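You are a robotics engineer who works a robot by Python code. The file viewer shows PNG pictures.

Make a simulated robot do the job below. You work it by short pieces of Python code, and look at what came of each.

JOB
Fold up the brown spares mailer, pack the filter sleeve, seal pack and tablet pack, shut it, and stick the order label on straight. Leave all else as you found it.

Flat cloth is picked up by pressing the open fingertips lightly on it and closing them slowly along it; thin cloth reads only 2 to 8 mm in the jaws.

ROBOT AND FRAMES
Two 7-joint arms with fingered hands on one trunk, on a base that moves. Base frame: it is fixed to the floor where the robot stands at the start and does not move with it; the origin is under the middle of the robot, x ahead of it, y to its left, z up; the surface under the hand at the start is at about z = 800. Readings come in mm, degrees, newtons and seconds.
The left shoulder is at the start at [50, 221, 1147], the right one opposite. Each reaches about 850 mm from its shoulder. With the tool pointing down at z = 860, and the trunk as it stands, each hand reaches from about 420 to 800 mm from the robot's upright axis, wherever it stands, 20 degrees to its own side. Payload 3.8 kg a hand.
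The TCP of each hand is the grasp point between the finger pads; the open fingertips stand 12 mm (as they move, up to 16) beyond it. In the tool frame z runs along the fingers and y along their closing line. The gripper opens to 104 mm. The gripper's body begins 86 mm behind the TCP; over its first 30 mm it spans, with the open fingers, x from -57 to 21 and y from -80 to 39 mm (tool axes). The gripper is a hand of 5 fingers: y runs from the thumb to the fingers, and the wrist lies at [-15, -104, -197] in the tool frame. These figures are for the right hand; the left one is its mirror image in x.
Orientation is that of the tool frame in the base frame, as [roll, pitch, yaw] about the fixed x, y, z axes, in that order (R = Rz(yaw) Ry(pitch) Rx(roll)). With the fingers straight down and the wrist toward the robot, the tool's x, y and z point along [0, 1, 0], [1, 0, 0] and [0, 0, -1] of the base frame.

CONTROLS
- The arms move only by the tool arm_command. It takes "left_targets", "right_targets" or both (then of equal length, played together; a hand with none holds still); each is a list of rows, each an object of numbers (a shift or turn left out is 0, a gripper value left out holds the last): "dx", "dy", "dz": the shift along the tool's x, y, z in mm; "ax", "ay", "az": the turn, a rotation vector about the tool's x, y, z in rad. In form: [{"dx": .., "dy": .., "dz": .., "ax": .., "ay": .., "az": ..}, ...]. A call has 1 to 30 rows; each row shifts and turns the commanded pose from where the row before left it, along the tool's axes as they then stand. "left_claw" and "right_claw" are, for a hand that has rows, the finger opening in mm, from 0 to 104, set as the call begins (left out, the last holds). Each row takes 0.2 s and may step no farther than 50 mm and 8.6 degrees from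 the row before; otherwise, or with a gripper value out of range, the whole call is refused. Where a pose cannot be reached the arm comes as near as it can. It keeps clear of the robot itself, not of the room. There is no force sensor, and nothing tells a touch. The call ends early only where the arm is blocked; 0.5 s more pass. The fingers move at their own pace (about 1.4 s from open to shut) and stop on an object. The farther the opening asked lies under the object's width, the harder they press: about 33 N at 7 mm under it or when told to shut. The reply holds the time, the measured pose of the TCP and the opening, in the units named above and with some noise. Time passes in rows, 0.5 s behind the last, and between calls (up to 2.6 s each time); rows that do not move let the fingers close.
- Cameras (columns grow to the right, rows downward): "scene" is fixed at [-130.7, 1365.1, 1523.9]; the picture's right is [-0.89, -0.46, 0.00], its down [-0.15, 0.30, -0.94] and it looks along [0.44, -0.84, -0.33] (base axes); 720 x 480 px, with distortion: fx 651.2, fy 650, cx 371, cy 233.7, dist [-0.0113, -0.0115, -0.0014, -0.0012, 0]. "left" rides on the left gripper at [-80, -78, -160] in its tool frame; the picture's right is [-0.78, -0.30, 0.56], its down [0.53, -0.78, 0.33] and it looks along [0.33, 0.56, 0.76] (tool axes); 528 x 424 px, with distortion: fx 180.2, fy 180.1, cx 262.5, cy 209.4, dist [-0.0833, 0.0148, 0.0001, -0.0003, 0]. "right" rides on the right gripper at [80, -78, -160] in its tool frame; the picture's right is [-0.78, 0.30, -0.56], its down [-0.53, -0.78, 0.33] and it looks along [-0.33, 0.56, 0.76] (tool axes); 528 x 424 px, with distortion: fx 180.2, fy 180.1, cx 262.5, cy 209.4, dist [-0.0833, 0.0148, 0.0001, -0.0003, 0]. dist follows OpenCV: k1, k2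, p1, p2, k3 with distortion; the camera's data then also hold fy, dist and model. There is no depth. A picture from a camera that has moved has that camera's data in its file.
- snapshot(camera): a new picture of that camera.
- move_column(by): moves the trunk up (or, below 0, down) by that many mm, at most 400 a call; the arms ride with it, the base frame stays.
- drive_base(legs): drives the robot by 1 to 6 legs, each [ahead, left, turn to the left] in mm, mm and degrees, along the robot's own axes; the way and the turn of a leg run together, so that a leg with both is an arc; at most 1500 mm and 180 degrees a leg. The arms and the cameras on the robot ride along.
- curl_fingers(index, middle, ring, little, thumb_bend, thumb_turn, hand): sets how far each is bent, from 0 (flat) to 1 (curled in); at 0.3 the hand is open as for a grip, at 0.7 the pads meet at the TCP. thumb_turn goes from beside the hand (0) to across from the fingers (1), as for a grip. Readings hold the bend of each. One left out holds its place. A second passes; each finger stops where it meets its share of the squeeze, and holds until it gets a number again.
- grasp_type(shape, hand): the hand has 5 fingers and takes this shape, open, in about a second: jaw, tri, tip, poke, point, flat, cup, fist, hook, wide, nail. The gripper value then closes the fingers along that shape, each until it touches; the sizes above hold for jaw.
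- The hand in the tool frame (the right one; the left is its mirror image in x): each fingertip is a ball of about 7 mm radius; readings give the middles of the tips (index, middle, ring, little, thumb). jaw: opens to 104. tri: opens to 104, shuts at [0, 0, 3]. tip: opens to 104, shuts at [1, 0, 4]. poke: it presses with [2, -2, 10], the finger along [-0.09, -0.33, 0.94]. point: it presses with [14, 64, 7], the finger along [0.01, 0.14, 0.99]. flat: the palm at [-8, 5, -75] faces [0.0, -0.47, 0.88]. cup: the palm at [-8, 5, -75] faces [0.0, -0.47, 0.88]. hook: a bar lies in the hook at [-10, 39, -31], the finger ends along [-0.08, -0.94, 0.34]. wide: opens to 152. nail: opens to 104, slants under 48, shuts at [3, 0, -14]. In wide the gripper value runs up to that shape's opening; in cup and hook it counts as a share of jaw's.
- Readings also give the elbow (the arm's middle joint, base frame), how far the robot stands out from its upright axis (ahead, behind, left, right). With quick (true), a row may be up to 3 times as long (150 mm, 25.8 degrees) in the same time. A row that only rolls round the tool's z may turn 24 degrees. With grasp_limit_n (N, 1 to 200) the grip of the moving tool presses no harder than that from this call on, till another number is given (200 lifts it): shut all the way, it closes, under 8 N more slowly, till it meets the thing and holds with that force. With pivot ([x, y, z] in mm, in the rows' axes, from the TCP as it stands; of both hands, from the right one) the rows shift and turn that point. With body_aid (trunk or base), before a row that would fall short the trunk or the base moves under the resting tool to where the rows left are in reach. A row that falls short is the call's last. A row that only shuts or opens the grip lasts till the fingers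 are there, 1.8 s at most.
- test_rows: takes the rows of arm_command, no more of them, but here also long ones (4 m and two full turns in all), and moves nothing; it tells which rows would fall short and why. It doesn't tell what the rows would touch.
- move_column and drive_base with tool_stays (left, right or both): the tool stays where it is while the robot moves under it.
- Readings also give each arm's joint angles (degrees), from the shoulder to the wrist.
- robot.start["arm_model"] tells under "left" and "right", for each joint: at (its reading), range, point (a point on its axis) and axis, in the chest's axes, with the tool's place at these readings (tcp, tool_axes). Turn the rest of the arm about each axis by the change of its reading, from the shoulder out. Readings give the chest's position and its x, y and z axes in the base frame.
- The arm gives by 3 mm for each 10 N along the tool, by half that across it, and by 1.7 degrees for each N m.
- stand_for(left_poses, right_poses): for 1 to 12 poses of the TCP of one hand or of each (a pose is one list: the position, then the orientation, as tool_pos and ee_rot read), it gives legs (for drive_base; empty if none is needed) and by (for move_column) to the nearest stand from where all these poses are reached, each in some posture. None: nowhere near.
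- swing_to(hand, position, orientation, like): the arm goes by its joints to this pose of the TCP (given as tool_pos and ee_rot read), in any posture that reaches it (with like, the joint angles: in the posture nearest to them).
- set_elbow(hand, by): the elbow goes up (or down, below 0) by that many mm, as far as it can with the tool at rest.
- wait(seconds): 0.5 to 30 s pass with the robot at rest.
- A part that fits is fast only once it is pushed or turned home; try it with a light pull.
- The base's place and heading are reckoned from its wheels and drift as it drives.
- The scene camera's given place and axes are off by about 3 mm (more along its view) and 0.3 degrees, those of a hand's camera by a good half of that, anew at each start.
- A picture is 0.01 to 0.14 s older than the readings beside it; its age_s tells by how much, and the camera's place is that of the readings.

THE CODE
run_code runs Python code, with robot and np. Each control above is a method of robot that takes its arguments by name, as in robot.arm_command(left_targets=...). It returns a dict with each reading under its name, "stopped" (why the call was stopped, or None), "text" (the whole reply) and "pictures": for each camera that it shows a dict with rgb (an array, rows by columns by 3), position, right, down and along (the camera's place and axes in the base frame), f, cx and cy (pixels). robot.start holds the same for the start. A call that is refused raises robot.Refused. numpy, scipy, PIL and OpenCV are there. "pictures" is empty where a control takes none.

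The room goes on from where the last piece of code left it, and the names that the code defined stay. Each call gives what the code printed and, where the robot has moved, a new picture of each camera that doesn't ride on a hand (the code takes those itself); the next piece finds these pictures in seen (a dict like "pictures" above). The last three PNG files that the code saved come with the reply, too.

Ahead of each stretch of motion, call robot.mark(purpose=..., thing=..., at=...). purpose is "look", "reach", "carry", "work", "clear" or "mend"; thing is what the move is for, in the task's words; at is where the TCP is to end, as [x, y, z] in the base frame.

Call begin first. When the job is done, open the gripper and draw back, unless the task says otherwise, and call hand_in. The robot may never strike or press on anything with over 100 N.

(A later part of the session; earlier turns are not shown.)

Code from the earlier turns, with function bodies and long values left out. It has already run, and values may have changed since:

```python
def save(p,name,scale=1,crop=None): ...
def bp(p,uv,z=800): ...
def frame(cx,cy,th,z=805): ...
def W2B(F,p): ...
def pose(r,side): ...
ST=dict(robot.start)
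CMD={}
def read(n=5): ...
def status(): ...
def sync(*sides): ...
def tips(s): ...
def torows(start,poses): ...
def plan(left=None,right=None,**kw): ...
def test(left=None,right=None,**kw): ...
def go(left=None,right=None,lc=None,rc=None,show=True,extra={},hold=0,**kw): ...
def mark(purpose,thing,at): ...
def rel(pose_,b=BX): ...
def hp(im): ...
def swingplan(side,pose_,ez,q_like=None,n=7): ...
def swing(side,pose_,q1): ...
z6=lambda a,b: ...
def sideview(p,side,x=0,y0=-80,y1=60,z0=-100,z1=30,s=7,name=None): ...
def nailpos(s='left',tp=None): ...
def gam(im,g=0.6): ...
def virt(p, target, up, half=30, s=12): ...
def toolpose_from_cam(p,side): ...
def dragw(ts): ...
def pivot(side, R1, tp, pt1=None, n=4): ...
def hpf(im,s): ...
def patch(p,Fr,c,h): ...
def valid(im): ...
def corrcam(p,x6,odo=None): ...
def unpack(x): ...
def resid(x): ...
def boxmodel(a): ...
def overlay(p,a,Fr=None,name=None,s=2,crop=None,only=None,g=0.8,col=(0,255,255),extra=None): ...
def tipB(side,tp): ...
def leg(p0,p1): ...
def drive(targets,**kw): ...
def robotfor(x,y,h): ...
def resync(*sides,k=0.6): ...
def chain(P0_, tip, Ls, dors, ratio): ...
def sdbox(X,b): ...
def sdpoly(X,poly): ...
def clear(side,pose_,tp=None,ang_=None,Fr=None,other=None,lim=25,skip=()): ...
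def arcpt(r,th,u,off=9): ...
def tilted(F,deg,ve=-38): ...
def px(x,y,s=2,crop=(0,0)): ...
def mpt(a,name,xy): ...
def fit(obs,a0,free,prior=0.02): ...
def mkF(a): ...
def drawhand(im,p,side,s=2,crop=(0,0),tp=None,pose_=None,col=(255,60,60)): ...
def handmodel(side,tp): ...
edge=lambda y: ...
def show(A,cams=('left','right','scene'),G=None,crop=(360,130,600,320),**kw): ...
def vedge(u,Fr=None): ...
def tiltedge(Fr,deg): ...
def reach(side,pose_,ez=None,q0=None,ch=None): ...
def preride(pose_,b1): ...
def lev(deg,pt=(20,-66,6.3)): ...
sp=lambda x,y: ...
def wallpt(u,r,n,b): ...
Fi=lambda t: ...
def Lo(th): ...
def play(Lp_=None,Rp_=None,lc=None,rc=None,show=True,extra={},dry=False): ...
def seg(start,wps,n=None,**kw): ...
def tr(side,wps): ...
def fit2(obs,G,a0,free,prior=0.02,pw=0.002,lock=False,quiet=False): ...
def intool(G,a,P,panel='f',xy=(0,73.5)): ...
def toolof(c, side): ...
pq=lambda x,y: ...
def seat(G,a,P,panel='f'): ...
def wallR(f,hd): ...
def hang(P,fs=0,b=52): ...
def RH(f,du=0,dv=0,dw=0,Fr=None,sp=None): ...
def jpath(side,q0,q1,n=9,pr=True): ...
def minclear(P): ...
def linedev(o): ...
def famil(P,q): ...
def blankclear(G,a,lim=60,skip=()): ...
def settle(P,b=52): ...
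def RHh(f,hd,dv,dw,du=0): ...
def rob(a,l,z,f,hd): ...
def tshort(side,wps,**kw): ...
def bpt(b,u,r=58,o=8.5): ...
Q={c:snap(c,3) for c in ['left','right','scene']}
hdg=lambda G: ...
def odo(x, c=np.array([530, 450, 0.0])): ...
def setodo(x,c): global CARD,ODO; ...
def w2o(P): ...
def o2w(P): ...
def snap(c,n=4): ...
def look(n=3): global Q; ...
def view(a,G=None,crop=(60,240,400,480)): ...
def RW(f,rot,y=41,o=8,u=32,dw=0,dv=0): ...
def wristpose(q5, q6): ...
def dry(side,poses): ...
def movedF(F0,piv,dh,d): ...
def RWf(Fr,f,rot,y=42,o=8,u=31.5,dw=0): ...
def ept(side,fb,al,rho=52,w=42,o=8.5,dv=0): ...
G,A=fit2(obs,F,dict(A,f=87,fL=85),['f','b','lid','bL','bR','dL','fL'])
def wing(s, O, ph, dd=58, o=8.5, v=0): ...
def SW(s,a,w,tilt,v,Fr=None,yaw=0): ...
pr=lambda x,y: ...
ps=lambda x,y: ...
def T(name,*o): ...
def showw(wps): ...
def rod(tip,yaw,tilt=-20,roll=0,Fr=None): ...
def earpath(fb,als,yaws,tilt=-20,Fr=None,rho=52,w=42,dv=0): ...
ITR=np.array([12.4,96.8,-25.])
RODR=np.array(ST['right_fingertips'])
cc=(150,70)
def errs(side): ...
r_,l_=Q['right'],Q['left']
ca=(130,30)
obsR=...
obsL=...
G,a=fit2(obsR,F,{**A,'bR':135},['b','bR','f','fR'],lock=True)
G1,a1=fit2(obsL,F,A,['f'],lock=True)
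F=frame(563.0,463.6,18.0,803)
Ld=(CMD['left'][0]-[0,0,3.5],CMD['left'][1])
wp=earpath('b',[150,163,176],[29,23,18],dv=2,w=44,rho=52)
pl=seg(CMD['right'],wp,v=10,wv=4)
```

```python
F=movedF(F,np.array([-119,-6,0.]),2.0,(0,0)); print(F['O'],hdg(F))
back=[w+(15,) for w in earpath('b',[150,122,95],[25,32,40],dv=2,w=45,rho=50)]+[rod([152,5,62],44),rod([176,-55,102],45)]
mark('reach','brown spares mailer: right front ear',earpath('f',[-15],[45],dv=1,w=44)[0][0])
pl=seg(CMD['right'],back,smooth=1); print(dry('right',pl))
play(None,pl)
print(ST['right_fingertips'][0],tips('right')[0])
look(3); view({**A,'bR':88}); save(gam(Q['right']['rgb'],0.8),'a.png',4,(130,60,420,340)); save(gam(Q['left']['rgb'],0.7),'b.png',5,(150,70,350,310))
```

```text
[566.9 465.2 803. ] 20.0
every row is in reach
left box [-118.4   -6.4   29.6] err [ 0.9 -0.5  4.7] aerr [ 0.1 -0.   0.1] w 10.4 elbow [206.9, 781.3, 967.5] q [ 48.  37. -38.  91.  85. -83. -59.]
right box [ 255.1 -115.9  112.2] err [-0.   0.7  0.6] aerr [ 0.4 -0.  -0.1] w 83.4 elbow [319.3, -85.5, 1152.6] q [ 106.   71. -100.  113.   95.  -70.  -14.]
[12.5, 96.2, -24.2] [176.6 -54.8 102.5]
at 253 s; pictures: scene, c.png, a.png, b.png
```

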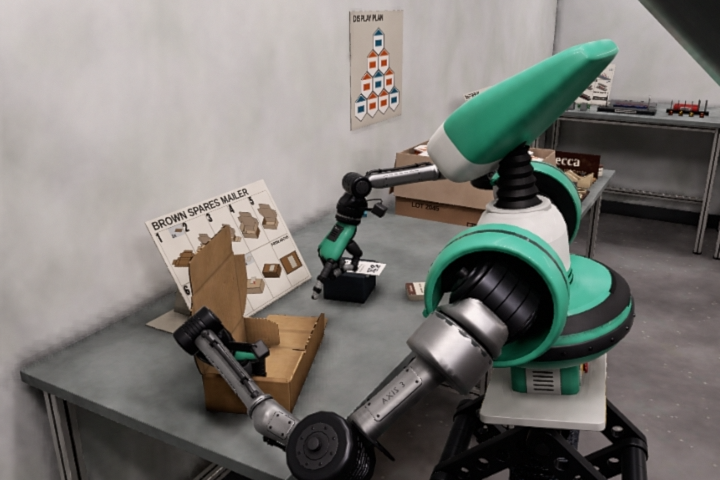

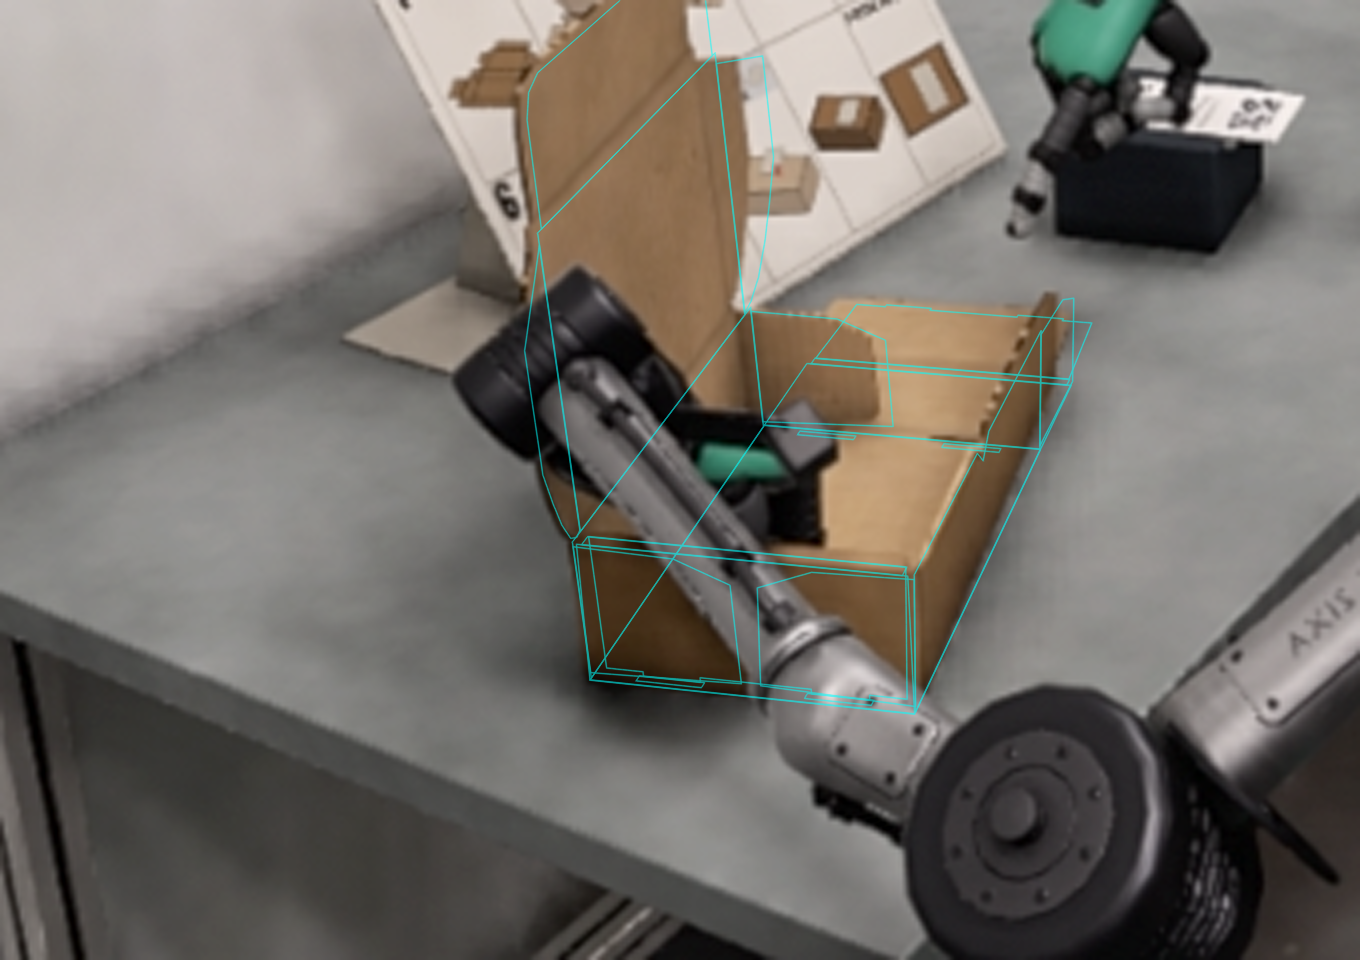

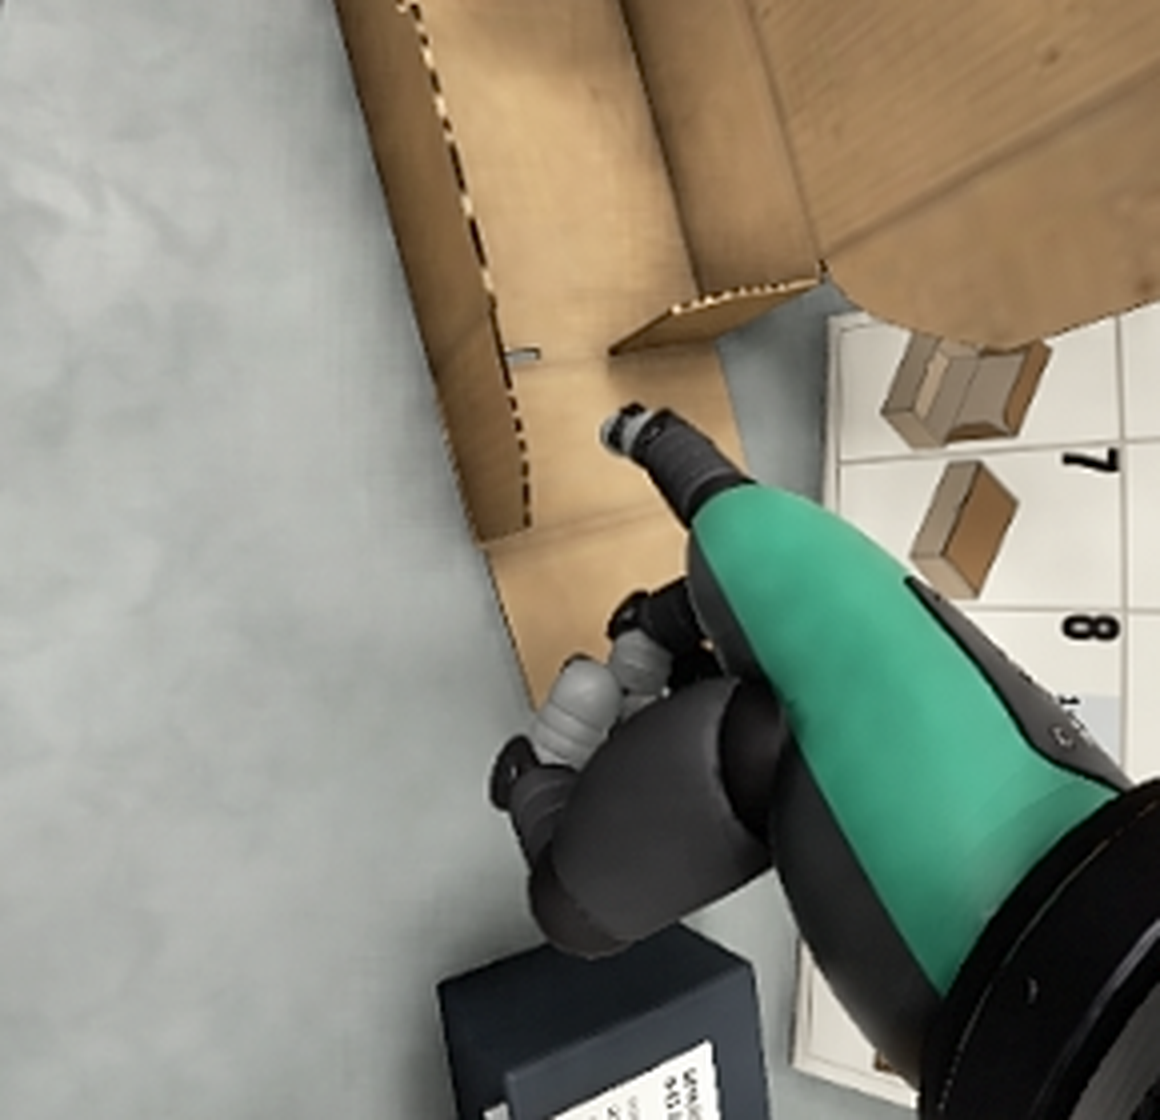

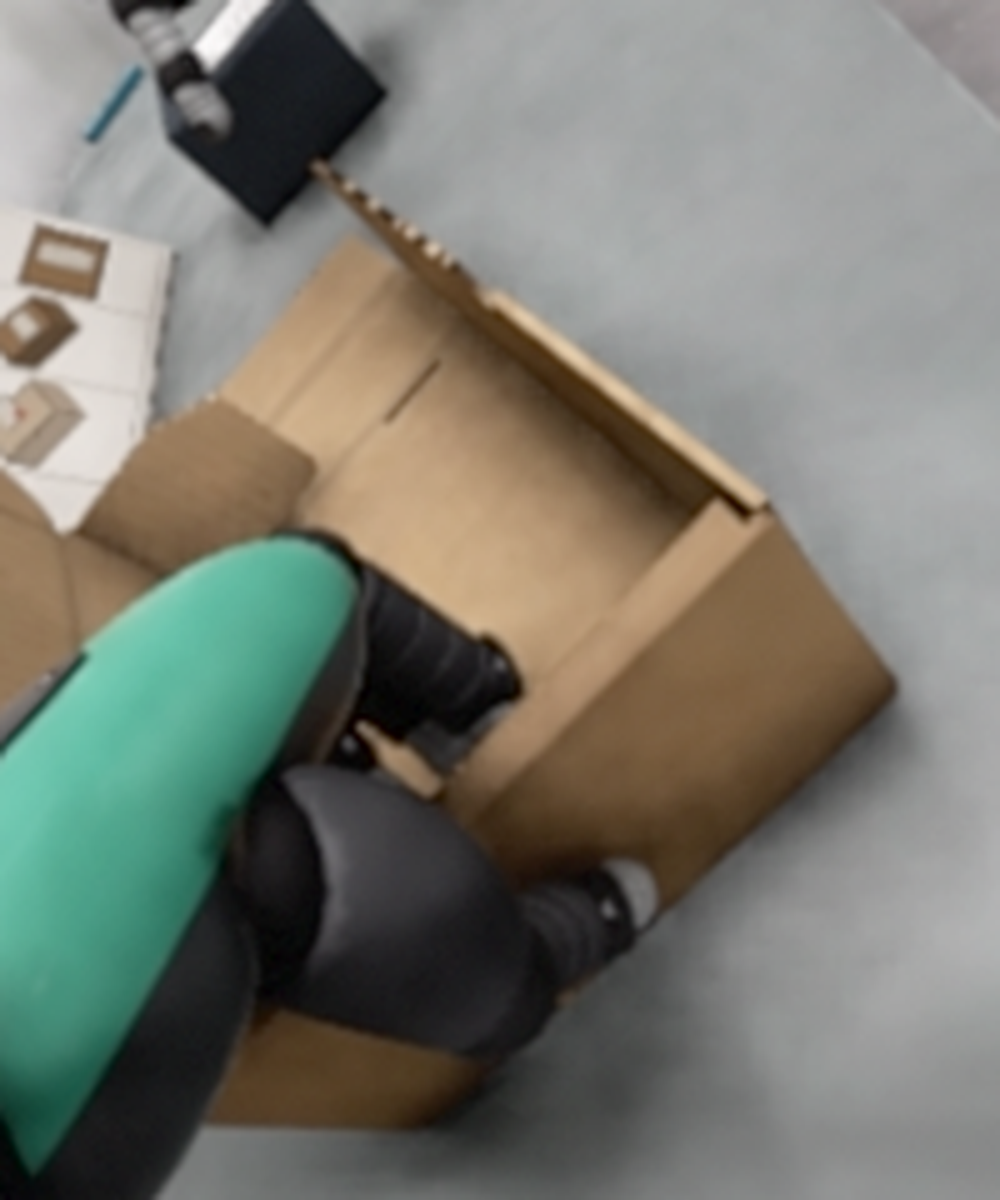

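```python
r_,l_=Q['right'],Q['left']
ca=(130,60)
obsR=[(r_,px(540,353,4,ca),'base',(116.5,-25)),(r_,px(481,549,4,ca),'sR',(-78.5,73.5)),(r_,px(818,282,4,ca),'b',(120,73.5)),(r_,px(673,311,4,ca),'bR',(56,74)),(r_,px(612,352,4,ca),'bR',(3,74)),(r_,px(528,526,4,ca),'fR',(56,74)),(r_,px(482,541,4,ca),'fR',(3,74)),(r_,px(492,312,4,ca),'f',(120,73.5)),(r_,px(436,383,4,ca),'base',(120,-80))]
obsL=[(l_,px(897,685,5,cc),'base',(-123,-79.5)),(l_,px(440,362,5,cc),'base',(116.5,-57)),(l_,px(387,421,5,cc),'base',(116.5,-25)),(l_,px(355,237,5,cc),'iR',(-73,71)),(l_,px(763,505,5,cc),'f',(-120,73.5)),(l_,px(492,297,5,cc),'f',(-11,73.5)),(l_,px(215,397,5,cc),'bR',(56,74)),(l_,px(316,466,5,cc),'bR',(3,74))]
G,a=fit2(obsR,F,{**A,'bR':88},['b','bR','f','fR'],lock=True); print(hdg(G),W2B(F,G['O']))
G1,a1=fit2(obsL,F,{**A,'bR':88},['f','bR'],lock=True); print(hdg(G1),W2B(F,G1['O']))
G2,a2=fit2(obsL+obsR,F,{**A,'bR':88},['b','bR','f','fR'],lock=True); print(hdg(G2),W2B(F,G2['O']))
```

```text
O [572.8 464.6 803. ] rot [0.  0.  2.6] {'b': 87.9, 'bR': 88.8, 'f': 86.3, 'fR': -0.4} res [ 0.3  0.6  0.3 -0.7  1.  -0.2  0.1 -0.3 -2.3  0.7  0.1  0.7  0.2  0.6 -0.  -0.4 -0.6 -1. ]
22.613830391451568 [ 2.6  5.4 -0. ]
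O [568.6 467.8 803. ] rot [-0.  -0.   2.2] {'f': 88.8, 'bR': 88.4} res [ 0.9  0.8 -0.3  0.6 -0.2  0.8 -0.5 -0.5 -0.5 -0.3 -0.5 -0.9 -0.1 -0.8  1.7  0.1]
22.189744076455366 [-1.9  2.6 -0. ]
O [571.3 465.4 802.8] rot [-0.  -0.2  2.5] {'b': 87.7, 'bR': 87.9, 'f': 87.7, 'fR': 0.3} res [-1.9 -0.4 -1.5  0.8 -1.4  0.9 -1.7  0.  -2.3 -2.5 -1.4 -1.6 -1.4 -0.8  0.4 -0.1 -0.5  0.  -0.8 -1.3  0.5 -0.9 -0.5 -0.4 -2.8  0.6  0.1 -0.5 -0.3 -0.1 -0.2
 -1.6 -1.6 -1.8]
22.45420114526123 [ 1.3  4.3 -0.2]
at 253 s; pictures: none, as the robot has not moved
```

```python
F=frame(572.3,464.8,22.5,803); A.update(b=87.8,f=87.5,bR=88.5,fR=0)
Lh=(pose(ST,'left'),None)
alf=[-16,10,35,60,85,110,135,160,176]; yf=[30,30,30,30,28,25,20,15,12]
pf=earpath('f',alf,yf,tilt=-48,dv=2,w=40)
for al,p in zip(alf,pf):
    print('f',al,reach('right',p,1150),clear('right',p,RODR,{**A,'fR':min(max(al,0),174)},F,other=Lh,lim=22))
pl=seg(CMD['right'],[rod([176,-104,98],35,-38),pf[0]+(22,)],smooth=1)
for p in pl: print(W2B(F,p[0]+p[1]@ITR).round(),clear('right',p,RODR,A,F,lim=20))
print(dry('right',pl+seg(pl[-1],pf[1:],v=17)))
```

```text
f -16 q [ 102   54 -100  106   92  -93   10] e 0/0 el [ 383.  -26. 1150.] fR:index 14
f 10 q [ 102   51 -100  100   92  -93    7] e 0/0 el [ 393.  -13. 1150.] fR:index -0
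f 35 q [ 102   46 -100   94   93  -93    6] e 0/0 el [ 404.    5. 1150.] fR:index -1
f 60 q [ 102   42 -100   90   94  -93    6] e 0/0 el [ 415.   25. 1150.] fR:index -1
f 85 q [ 101   38 -100   88   94  -93    9] e 0/0 el [ 423.   43. 1150.] fR:index -1
f 110 q [101  36 -99  88  96 -93  15] e 0/0 el [ 427.   54. 1150.] fR:index -1
f 135 q [101  35 -99  92  97 -92  24] e 0/0 el [ 428.   57. 1150.] f:middle 14 | fR:index -1,middle 16
f 160 q [101  36 -99  97  98 -92  33] e 0/0 el [ 426.   52. 1150.] f:middle 13,index 14,ring 21 | fR:index -2,middle 18
f 176 q [101  38 -99 101  98 -91  38] e 0/0 el [ 424.   46. 1150.] f:index 1 | fR:index -4
[171. -74. 102.] 
[172. -82. 100.] 
[174. -93.  99.] 
[ 175. -101.   92.] 
[ 173. -103.   75.] fR:index 14
[ 170. -103.   54.] fR:index 13
[ 168. -103.   40.] fR:index 14
every row is in reach
at 253 s; pictures: scene
```

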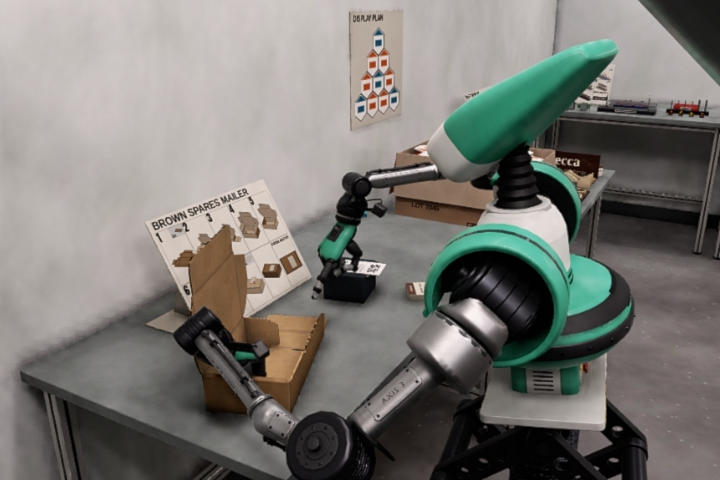

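```python
play(None,pl,show=False)
mark('work','brown spares mailer: right front ear',pf[-1][0])
go(right=pf[1:3],v=15)
print(ST['right_fingertips'][0],tips('right')[0])
look(1); view({**A,'fR':35})
```

```text
left box [-121.4   -5.9   29.4] err [ 0.4 -0.4  4.5] aerr [ 0.1 -0.1 -0.1] w 10.4 elbow [205.5, 776.7, 970.0] q [ 47.  37. -38.  91.  85. -83. -60.]
right box [ 219.8 -124.5   95.5] err [-0.1 -0.9  0.3] aerr [-0.1  0.1  0.2] w 84.5 elbow [402.5, 6.0, 1161.1] q [ 104.   46. -103.   94.   94.  -91.    5.]
[10.1, 97.0, -25.1] [168.9 -57.4  40.2]
at 256 s; pictures: scene, a.png, b.png, c.png
```

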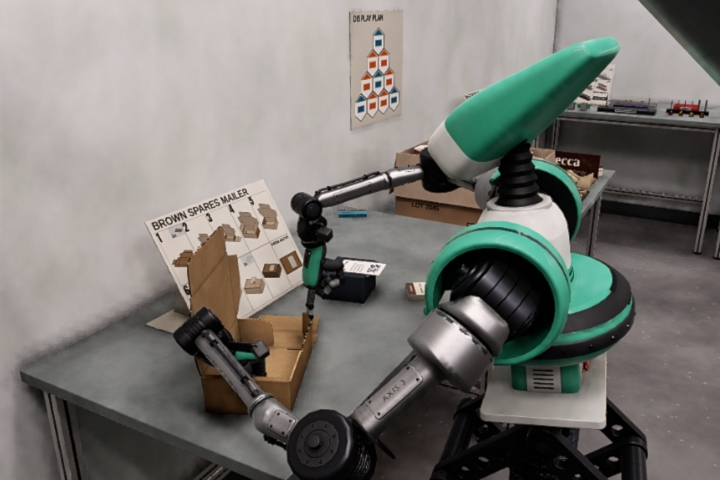

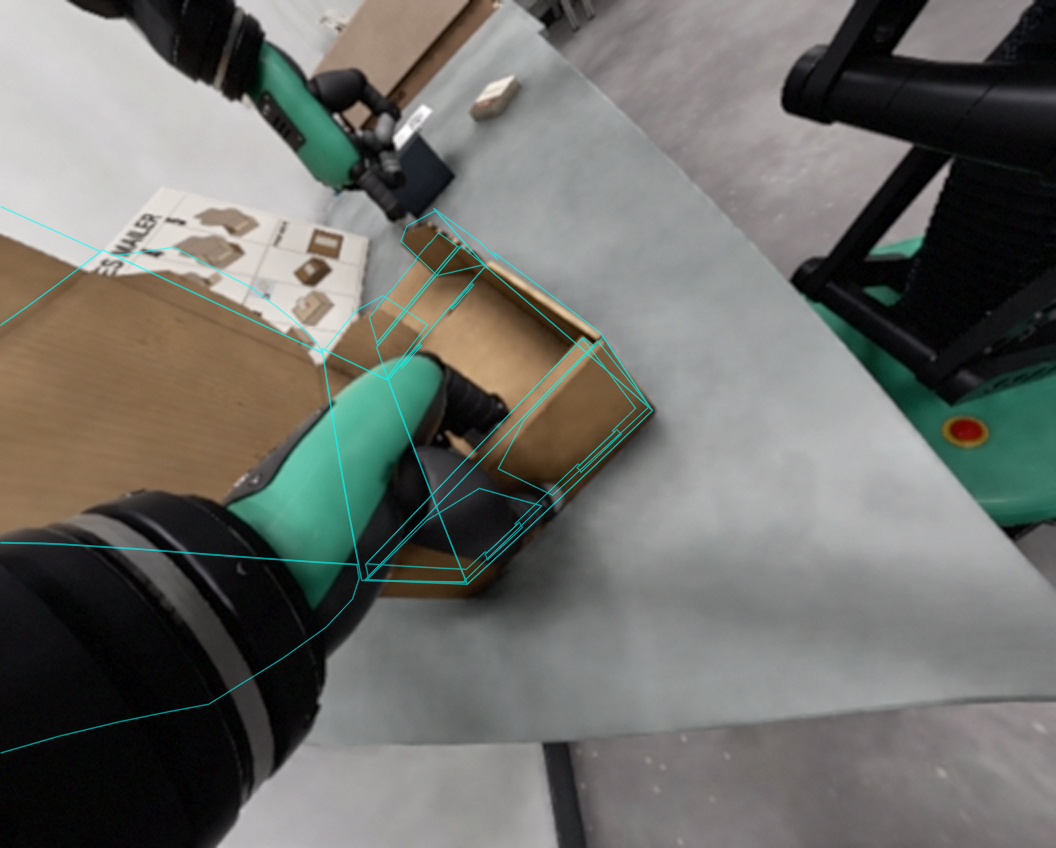

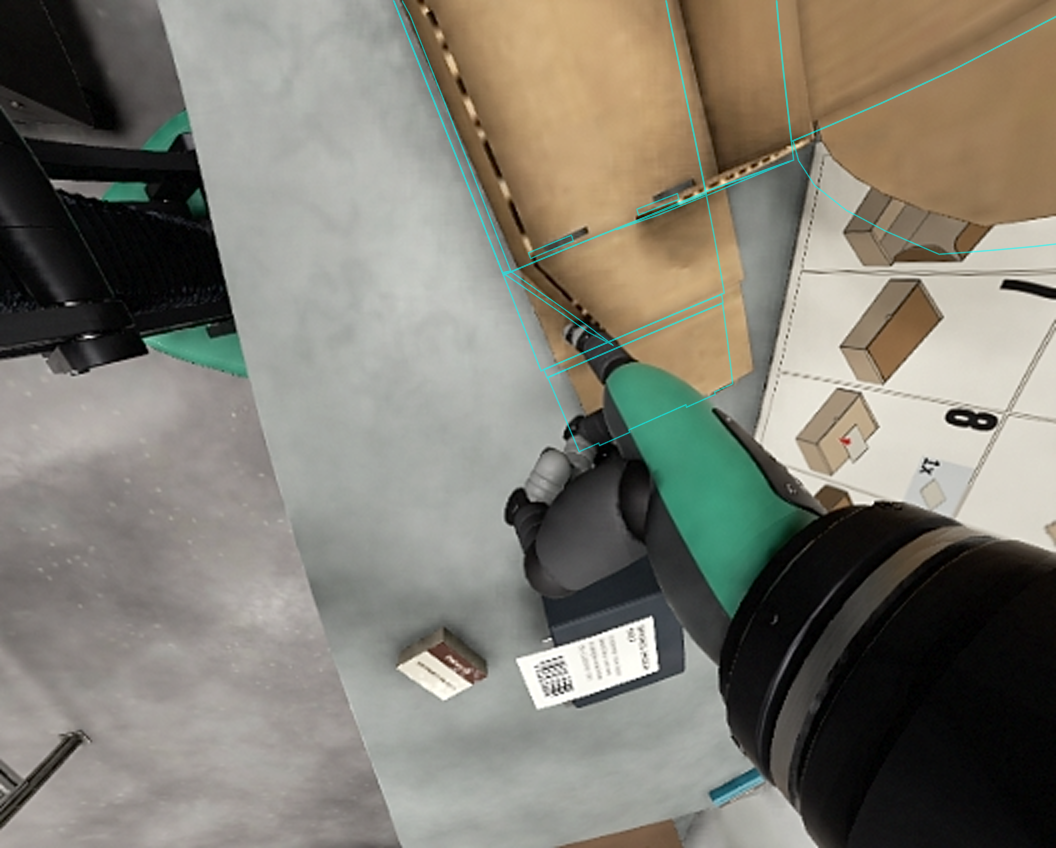

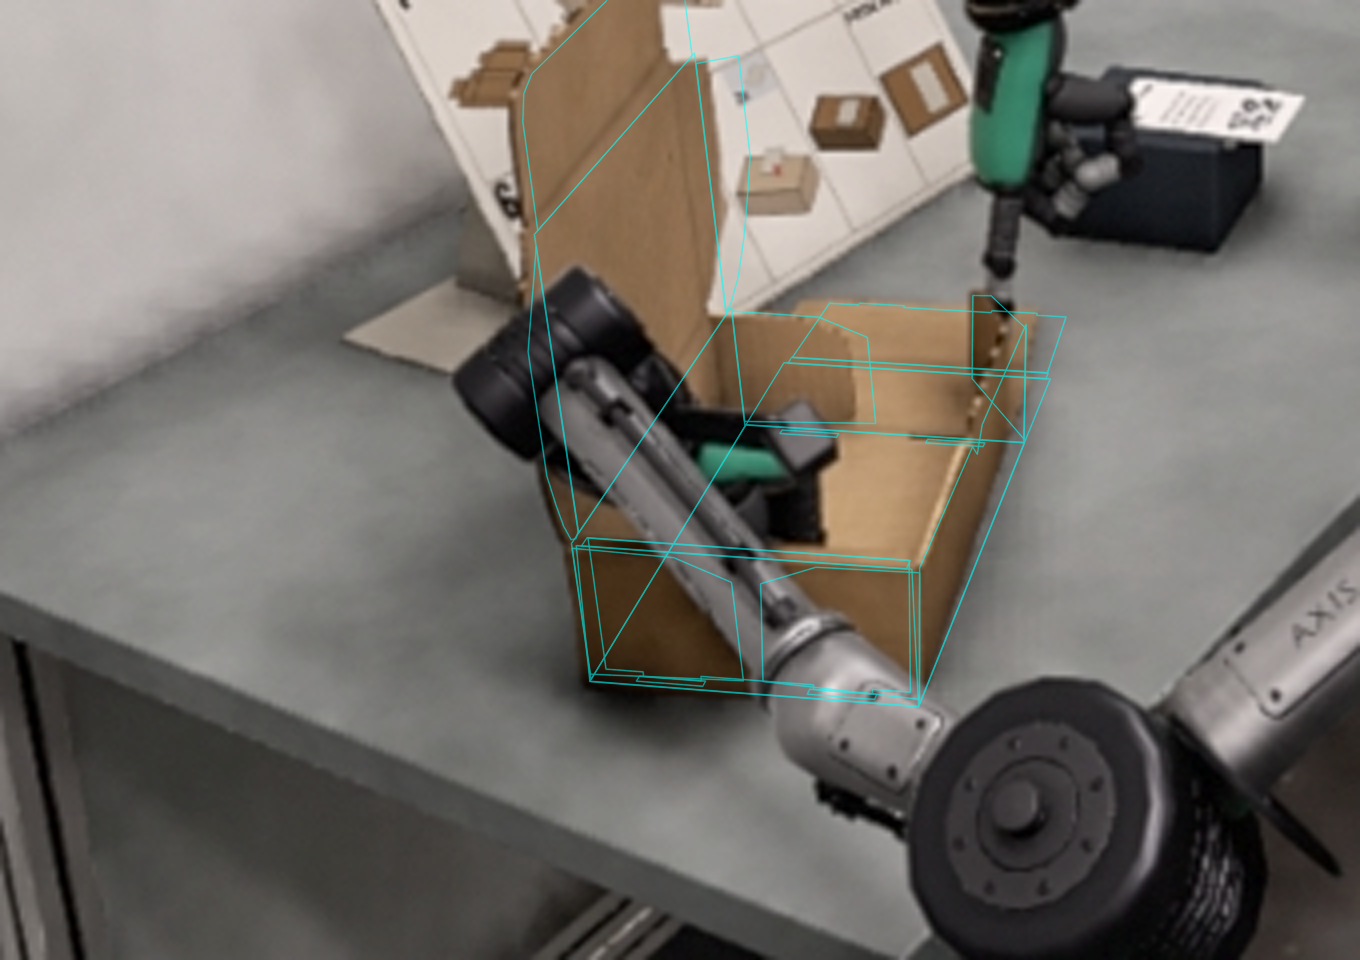

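```python
look(3)
save(gam(Q['right']['rgb'],0.8),'a.png',5,(200,30,430,230))
```

```text
at 256 s; pictures: a.png
```

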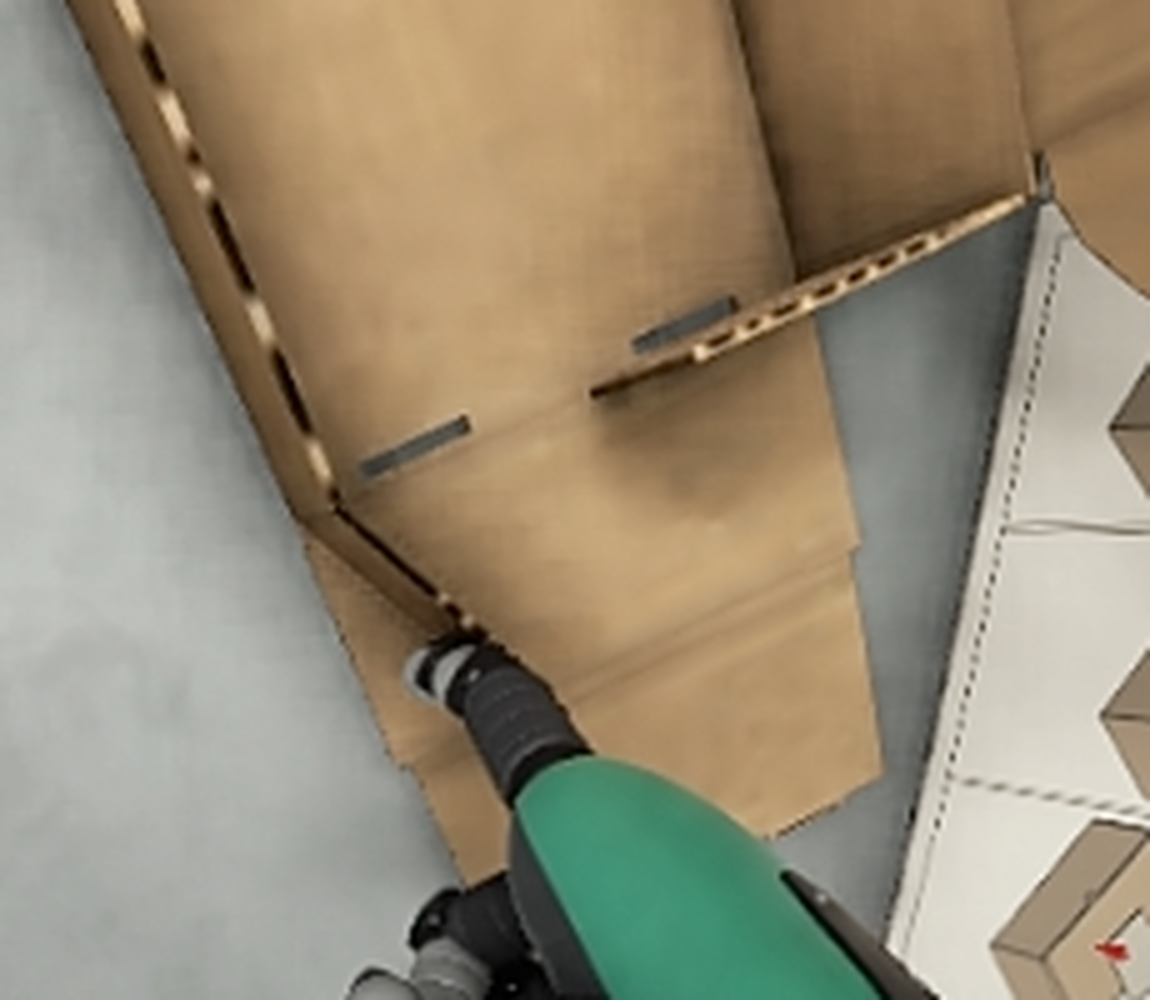

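```python
r_=Q['right']; ca=(200,30)
obsR=[(r_,px(362,470,5,ca),'base',(116.5,-57)),(r_,px(469,424,5,ca),'base',(116.5,-25)),(r_,px(634,346,5,ca),'base',(116.5,25)),(r_,px(735,303,5,ca),'base',(116.5,57)),(r_,px(880,775,5,ca),'iR',(73,71)),(r_,px(860,546,5,ca),'sR',(78.5,73.5)),(r_,px(396,768,5,ca),'sR',(-78.5,73.5)),(r_,px(1030,196,5,ca),'b',(120,73.5)),(r_,px(594,394,5,ca),'bR',(3,74)),(r_,px(698,354,5,ca),'bR',(56,74)),(r_,px(338,508,5,ca),'f',(120,73.5)),(r_,px(485,640,5,ca),'fR',(68,48))]
G,a=fit2(obsR,F,{**A,'fR':22},['b','bR','f','fR'],lock=True); print(hdg(G))
print('card foot',W2B(G,bp(r_,px(905,860,5,ca),801)),bp(r_,px(905,860,5,ca),801),blankclear(G,a,60,('table',)))
F=frame(G['O'][0],G['O'][1],hdg(G),803); A.update(a)
print(W2B(F,CMD['right'][0]+CMD['right'][1]@ITR))
wp=[rod([152,-50,40],28,-48),rod([135,-41,40],27,-48),rod([118,-34,40],25,-48)]
go(right=wp,v=12)
print(ST['right_fingertips'][0],tips('right')[0])
look(2); view({**A,'fR':100})
```

```text
O [578.7 470.2 803. ] rot [-0.1 -0.1  2.3] {'b': 87.3, 'bR': 88.0, 'f': 87.0, 'fR': 30.4} res [ 0.8 -0.2  0.4 -0.6 -0.5  0.7 -0.8  0.6 -0.4 -0.5 -1.6 -0.2  1.1 -2.2  0.8  0.1 -2.   0.5 -0.1 -0.1 -0.7 -0.4  4.5  1.1]
24.82816998130028
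card foot [[312.4  79.1  -2.7]] [[781.7 219.8 801. ]] {'card': (18, 'iR')}
[167.2 -72.4  40. ]
left box [-119.2   -8.9   29.6] err [ 0.6 -0.3  4.7] aerr [ 0.1 -0.1  0. ] w 9.7 elbow [209.7, 778.1, 968.4] q [ 47.  37. -38.  91.  85. -83. -59.]
right box [ 163.6 -104.5   97. ] err [-0.9 -0.2  1.8] aerr [ 0.1 -0.  -0.1] w 89.5 elbow [430.7, 55.6, 1159.4] q [ 103.   35. -103.   86.   97.  -91.   10.]
[5.6, 103.3, -33.9] [118.9 -21.2  43.1]
at 259 s; pictures: scene, a.png, b.png, c.png
```

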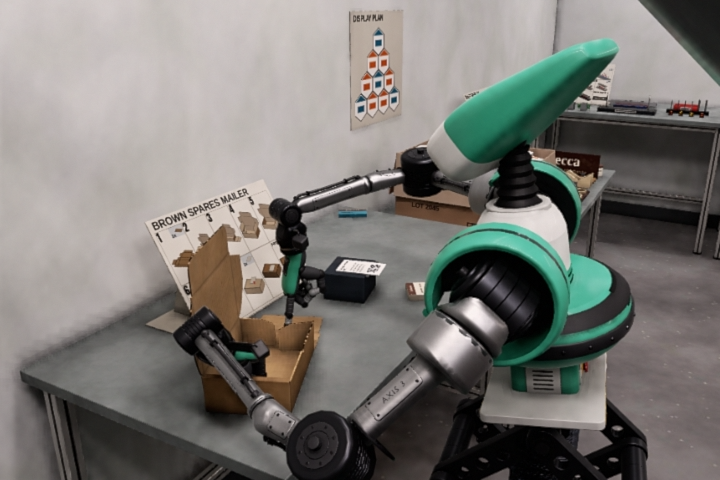

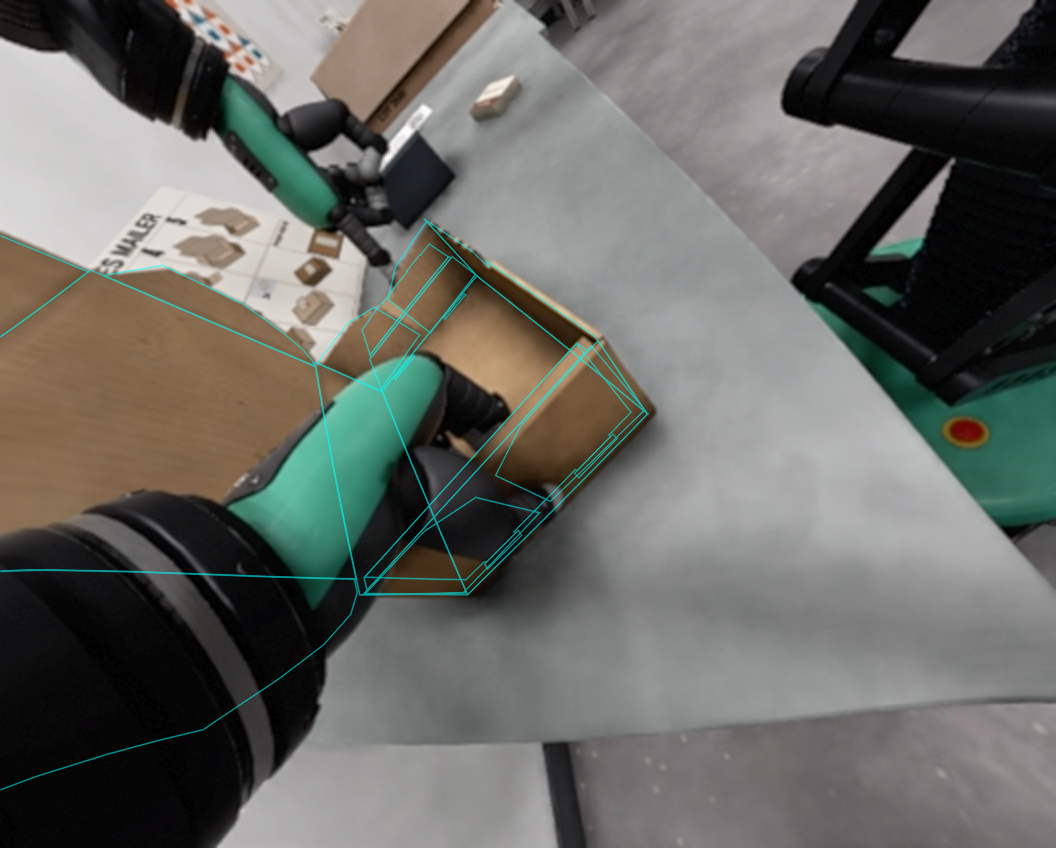

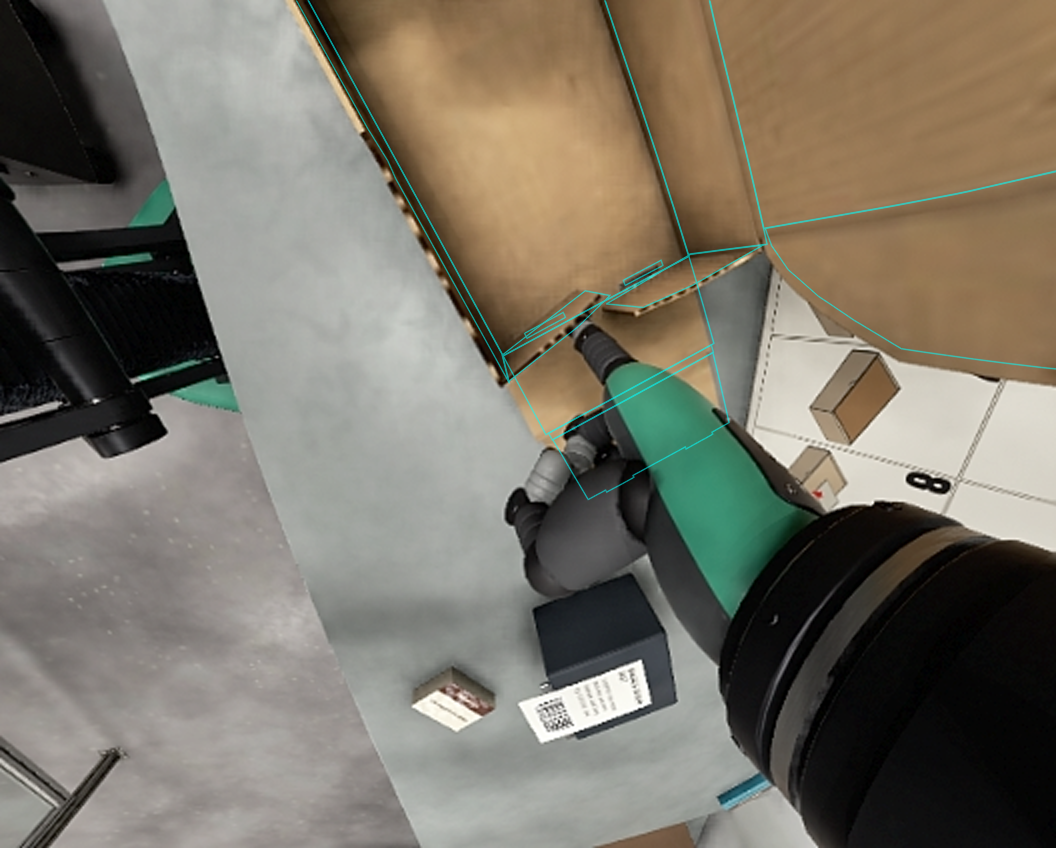

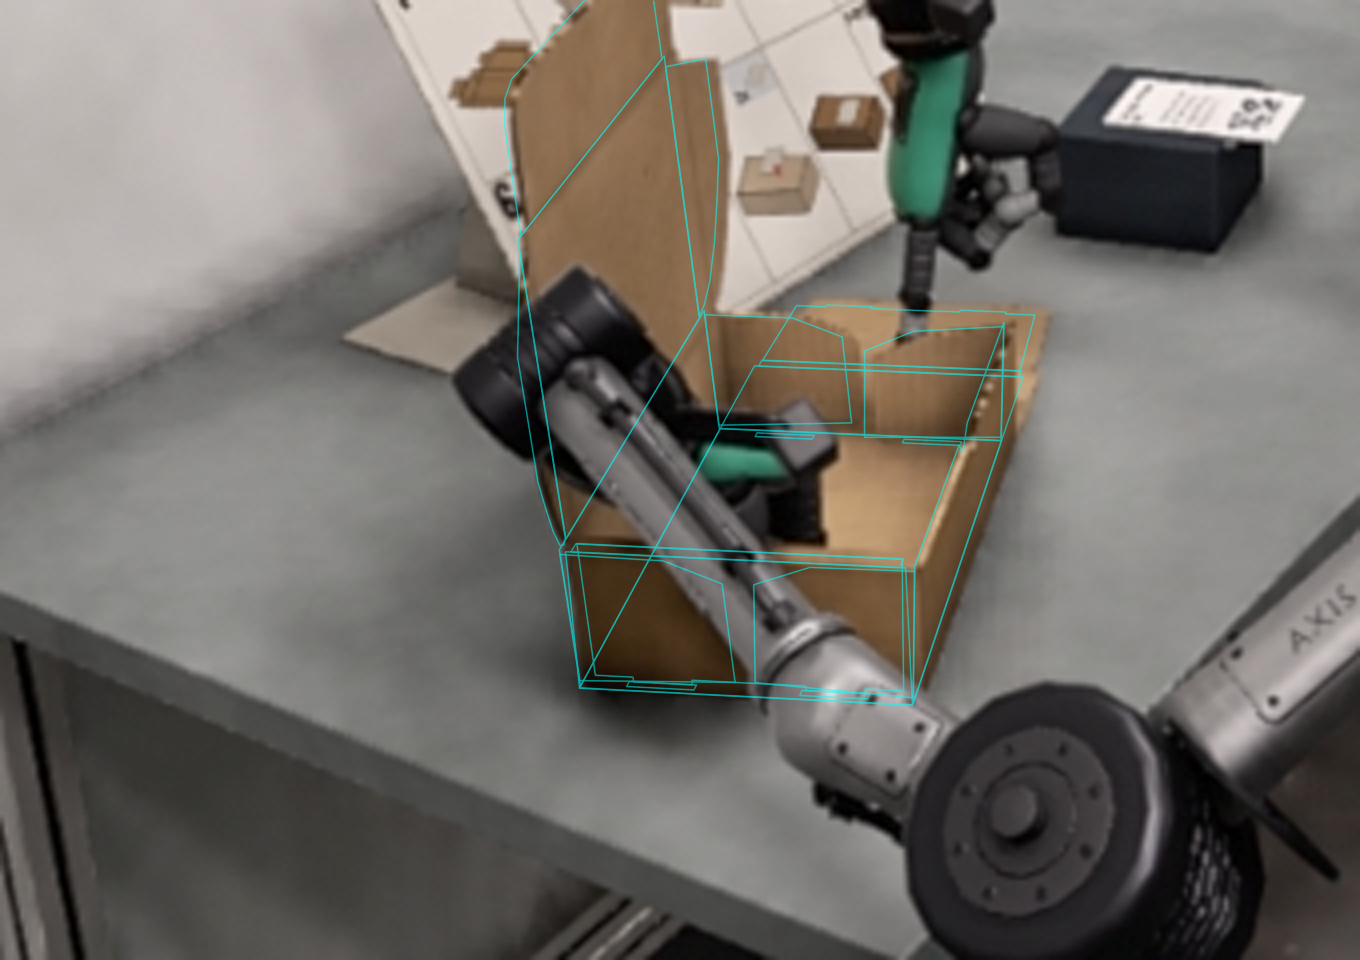

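```python
wp=[rod([100,-38,40],22,-48),rod([85,-49,40],18,-48),rod([74,-66,40],13,-48),rod([67,-90,40],8,-48)]
print(tshort('right',wp,v=12))
go(right=wp,v=12)
print(ST['right_fingertips'][0],tips('right')[0])
look(2); view({**A,'fR':170})
```

```text
10: every row is in reach
left box [-118.7   -9.6   29.5] err [ 1.1 -1.   4.6] aerr [ 0.1 -0.2  0. ] w 10.3 elbow [207.8, 778.6, 971.9] q [ 48.  37. -38.  91.  85. -83. -60.]
right box [  93.5 -171.2   95.7] err [ 2.6 -0.4  0.5] aerr [ 0.  -0.1  0.2] w 87.6 elbow [417.5, 35.5, 1161.0] q [ 104.   39. -102.  104.  100.  -89.   41.]
[23.9, 98.1, -30.4] [ 57.4 -87.2  43.1]
at 261 s; pictures: scene, a.png, b.png, c.png
```

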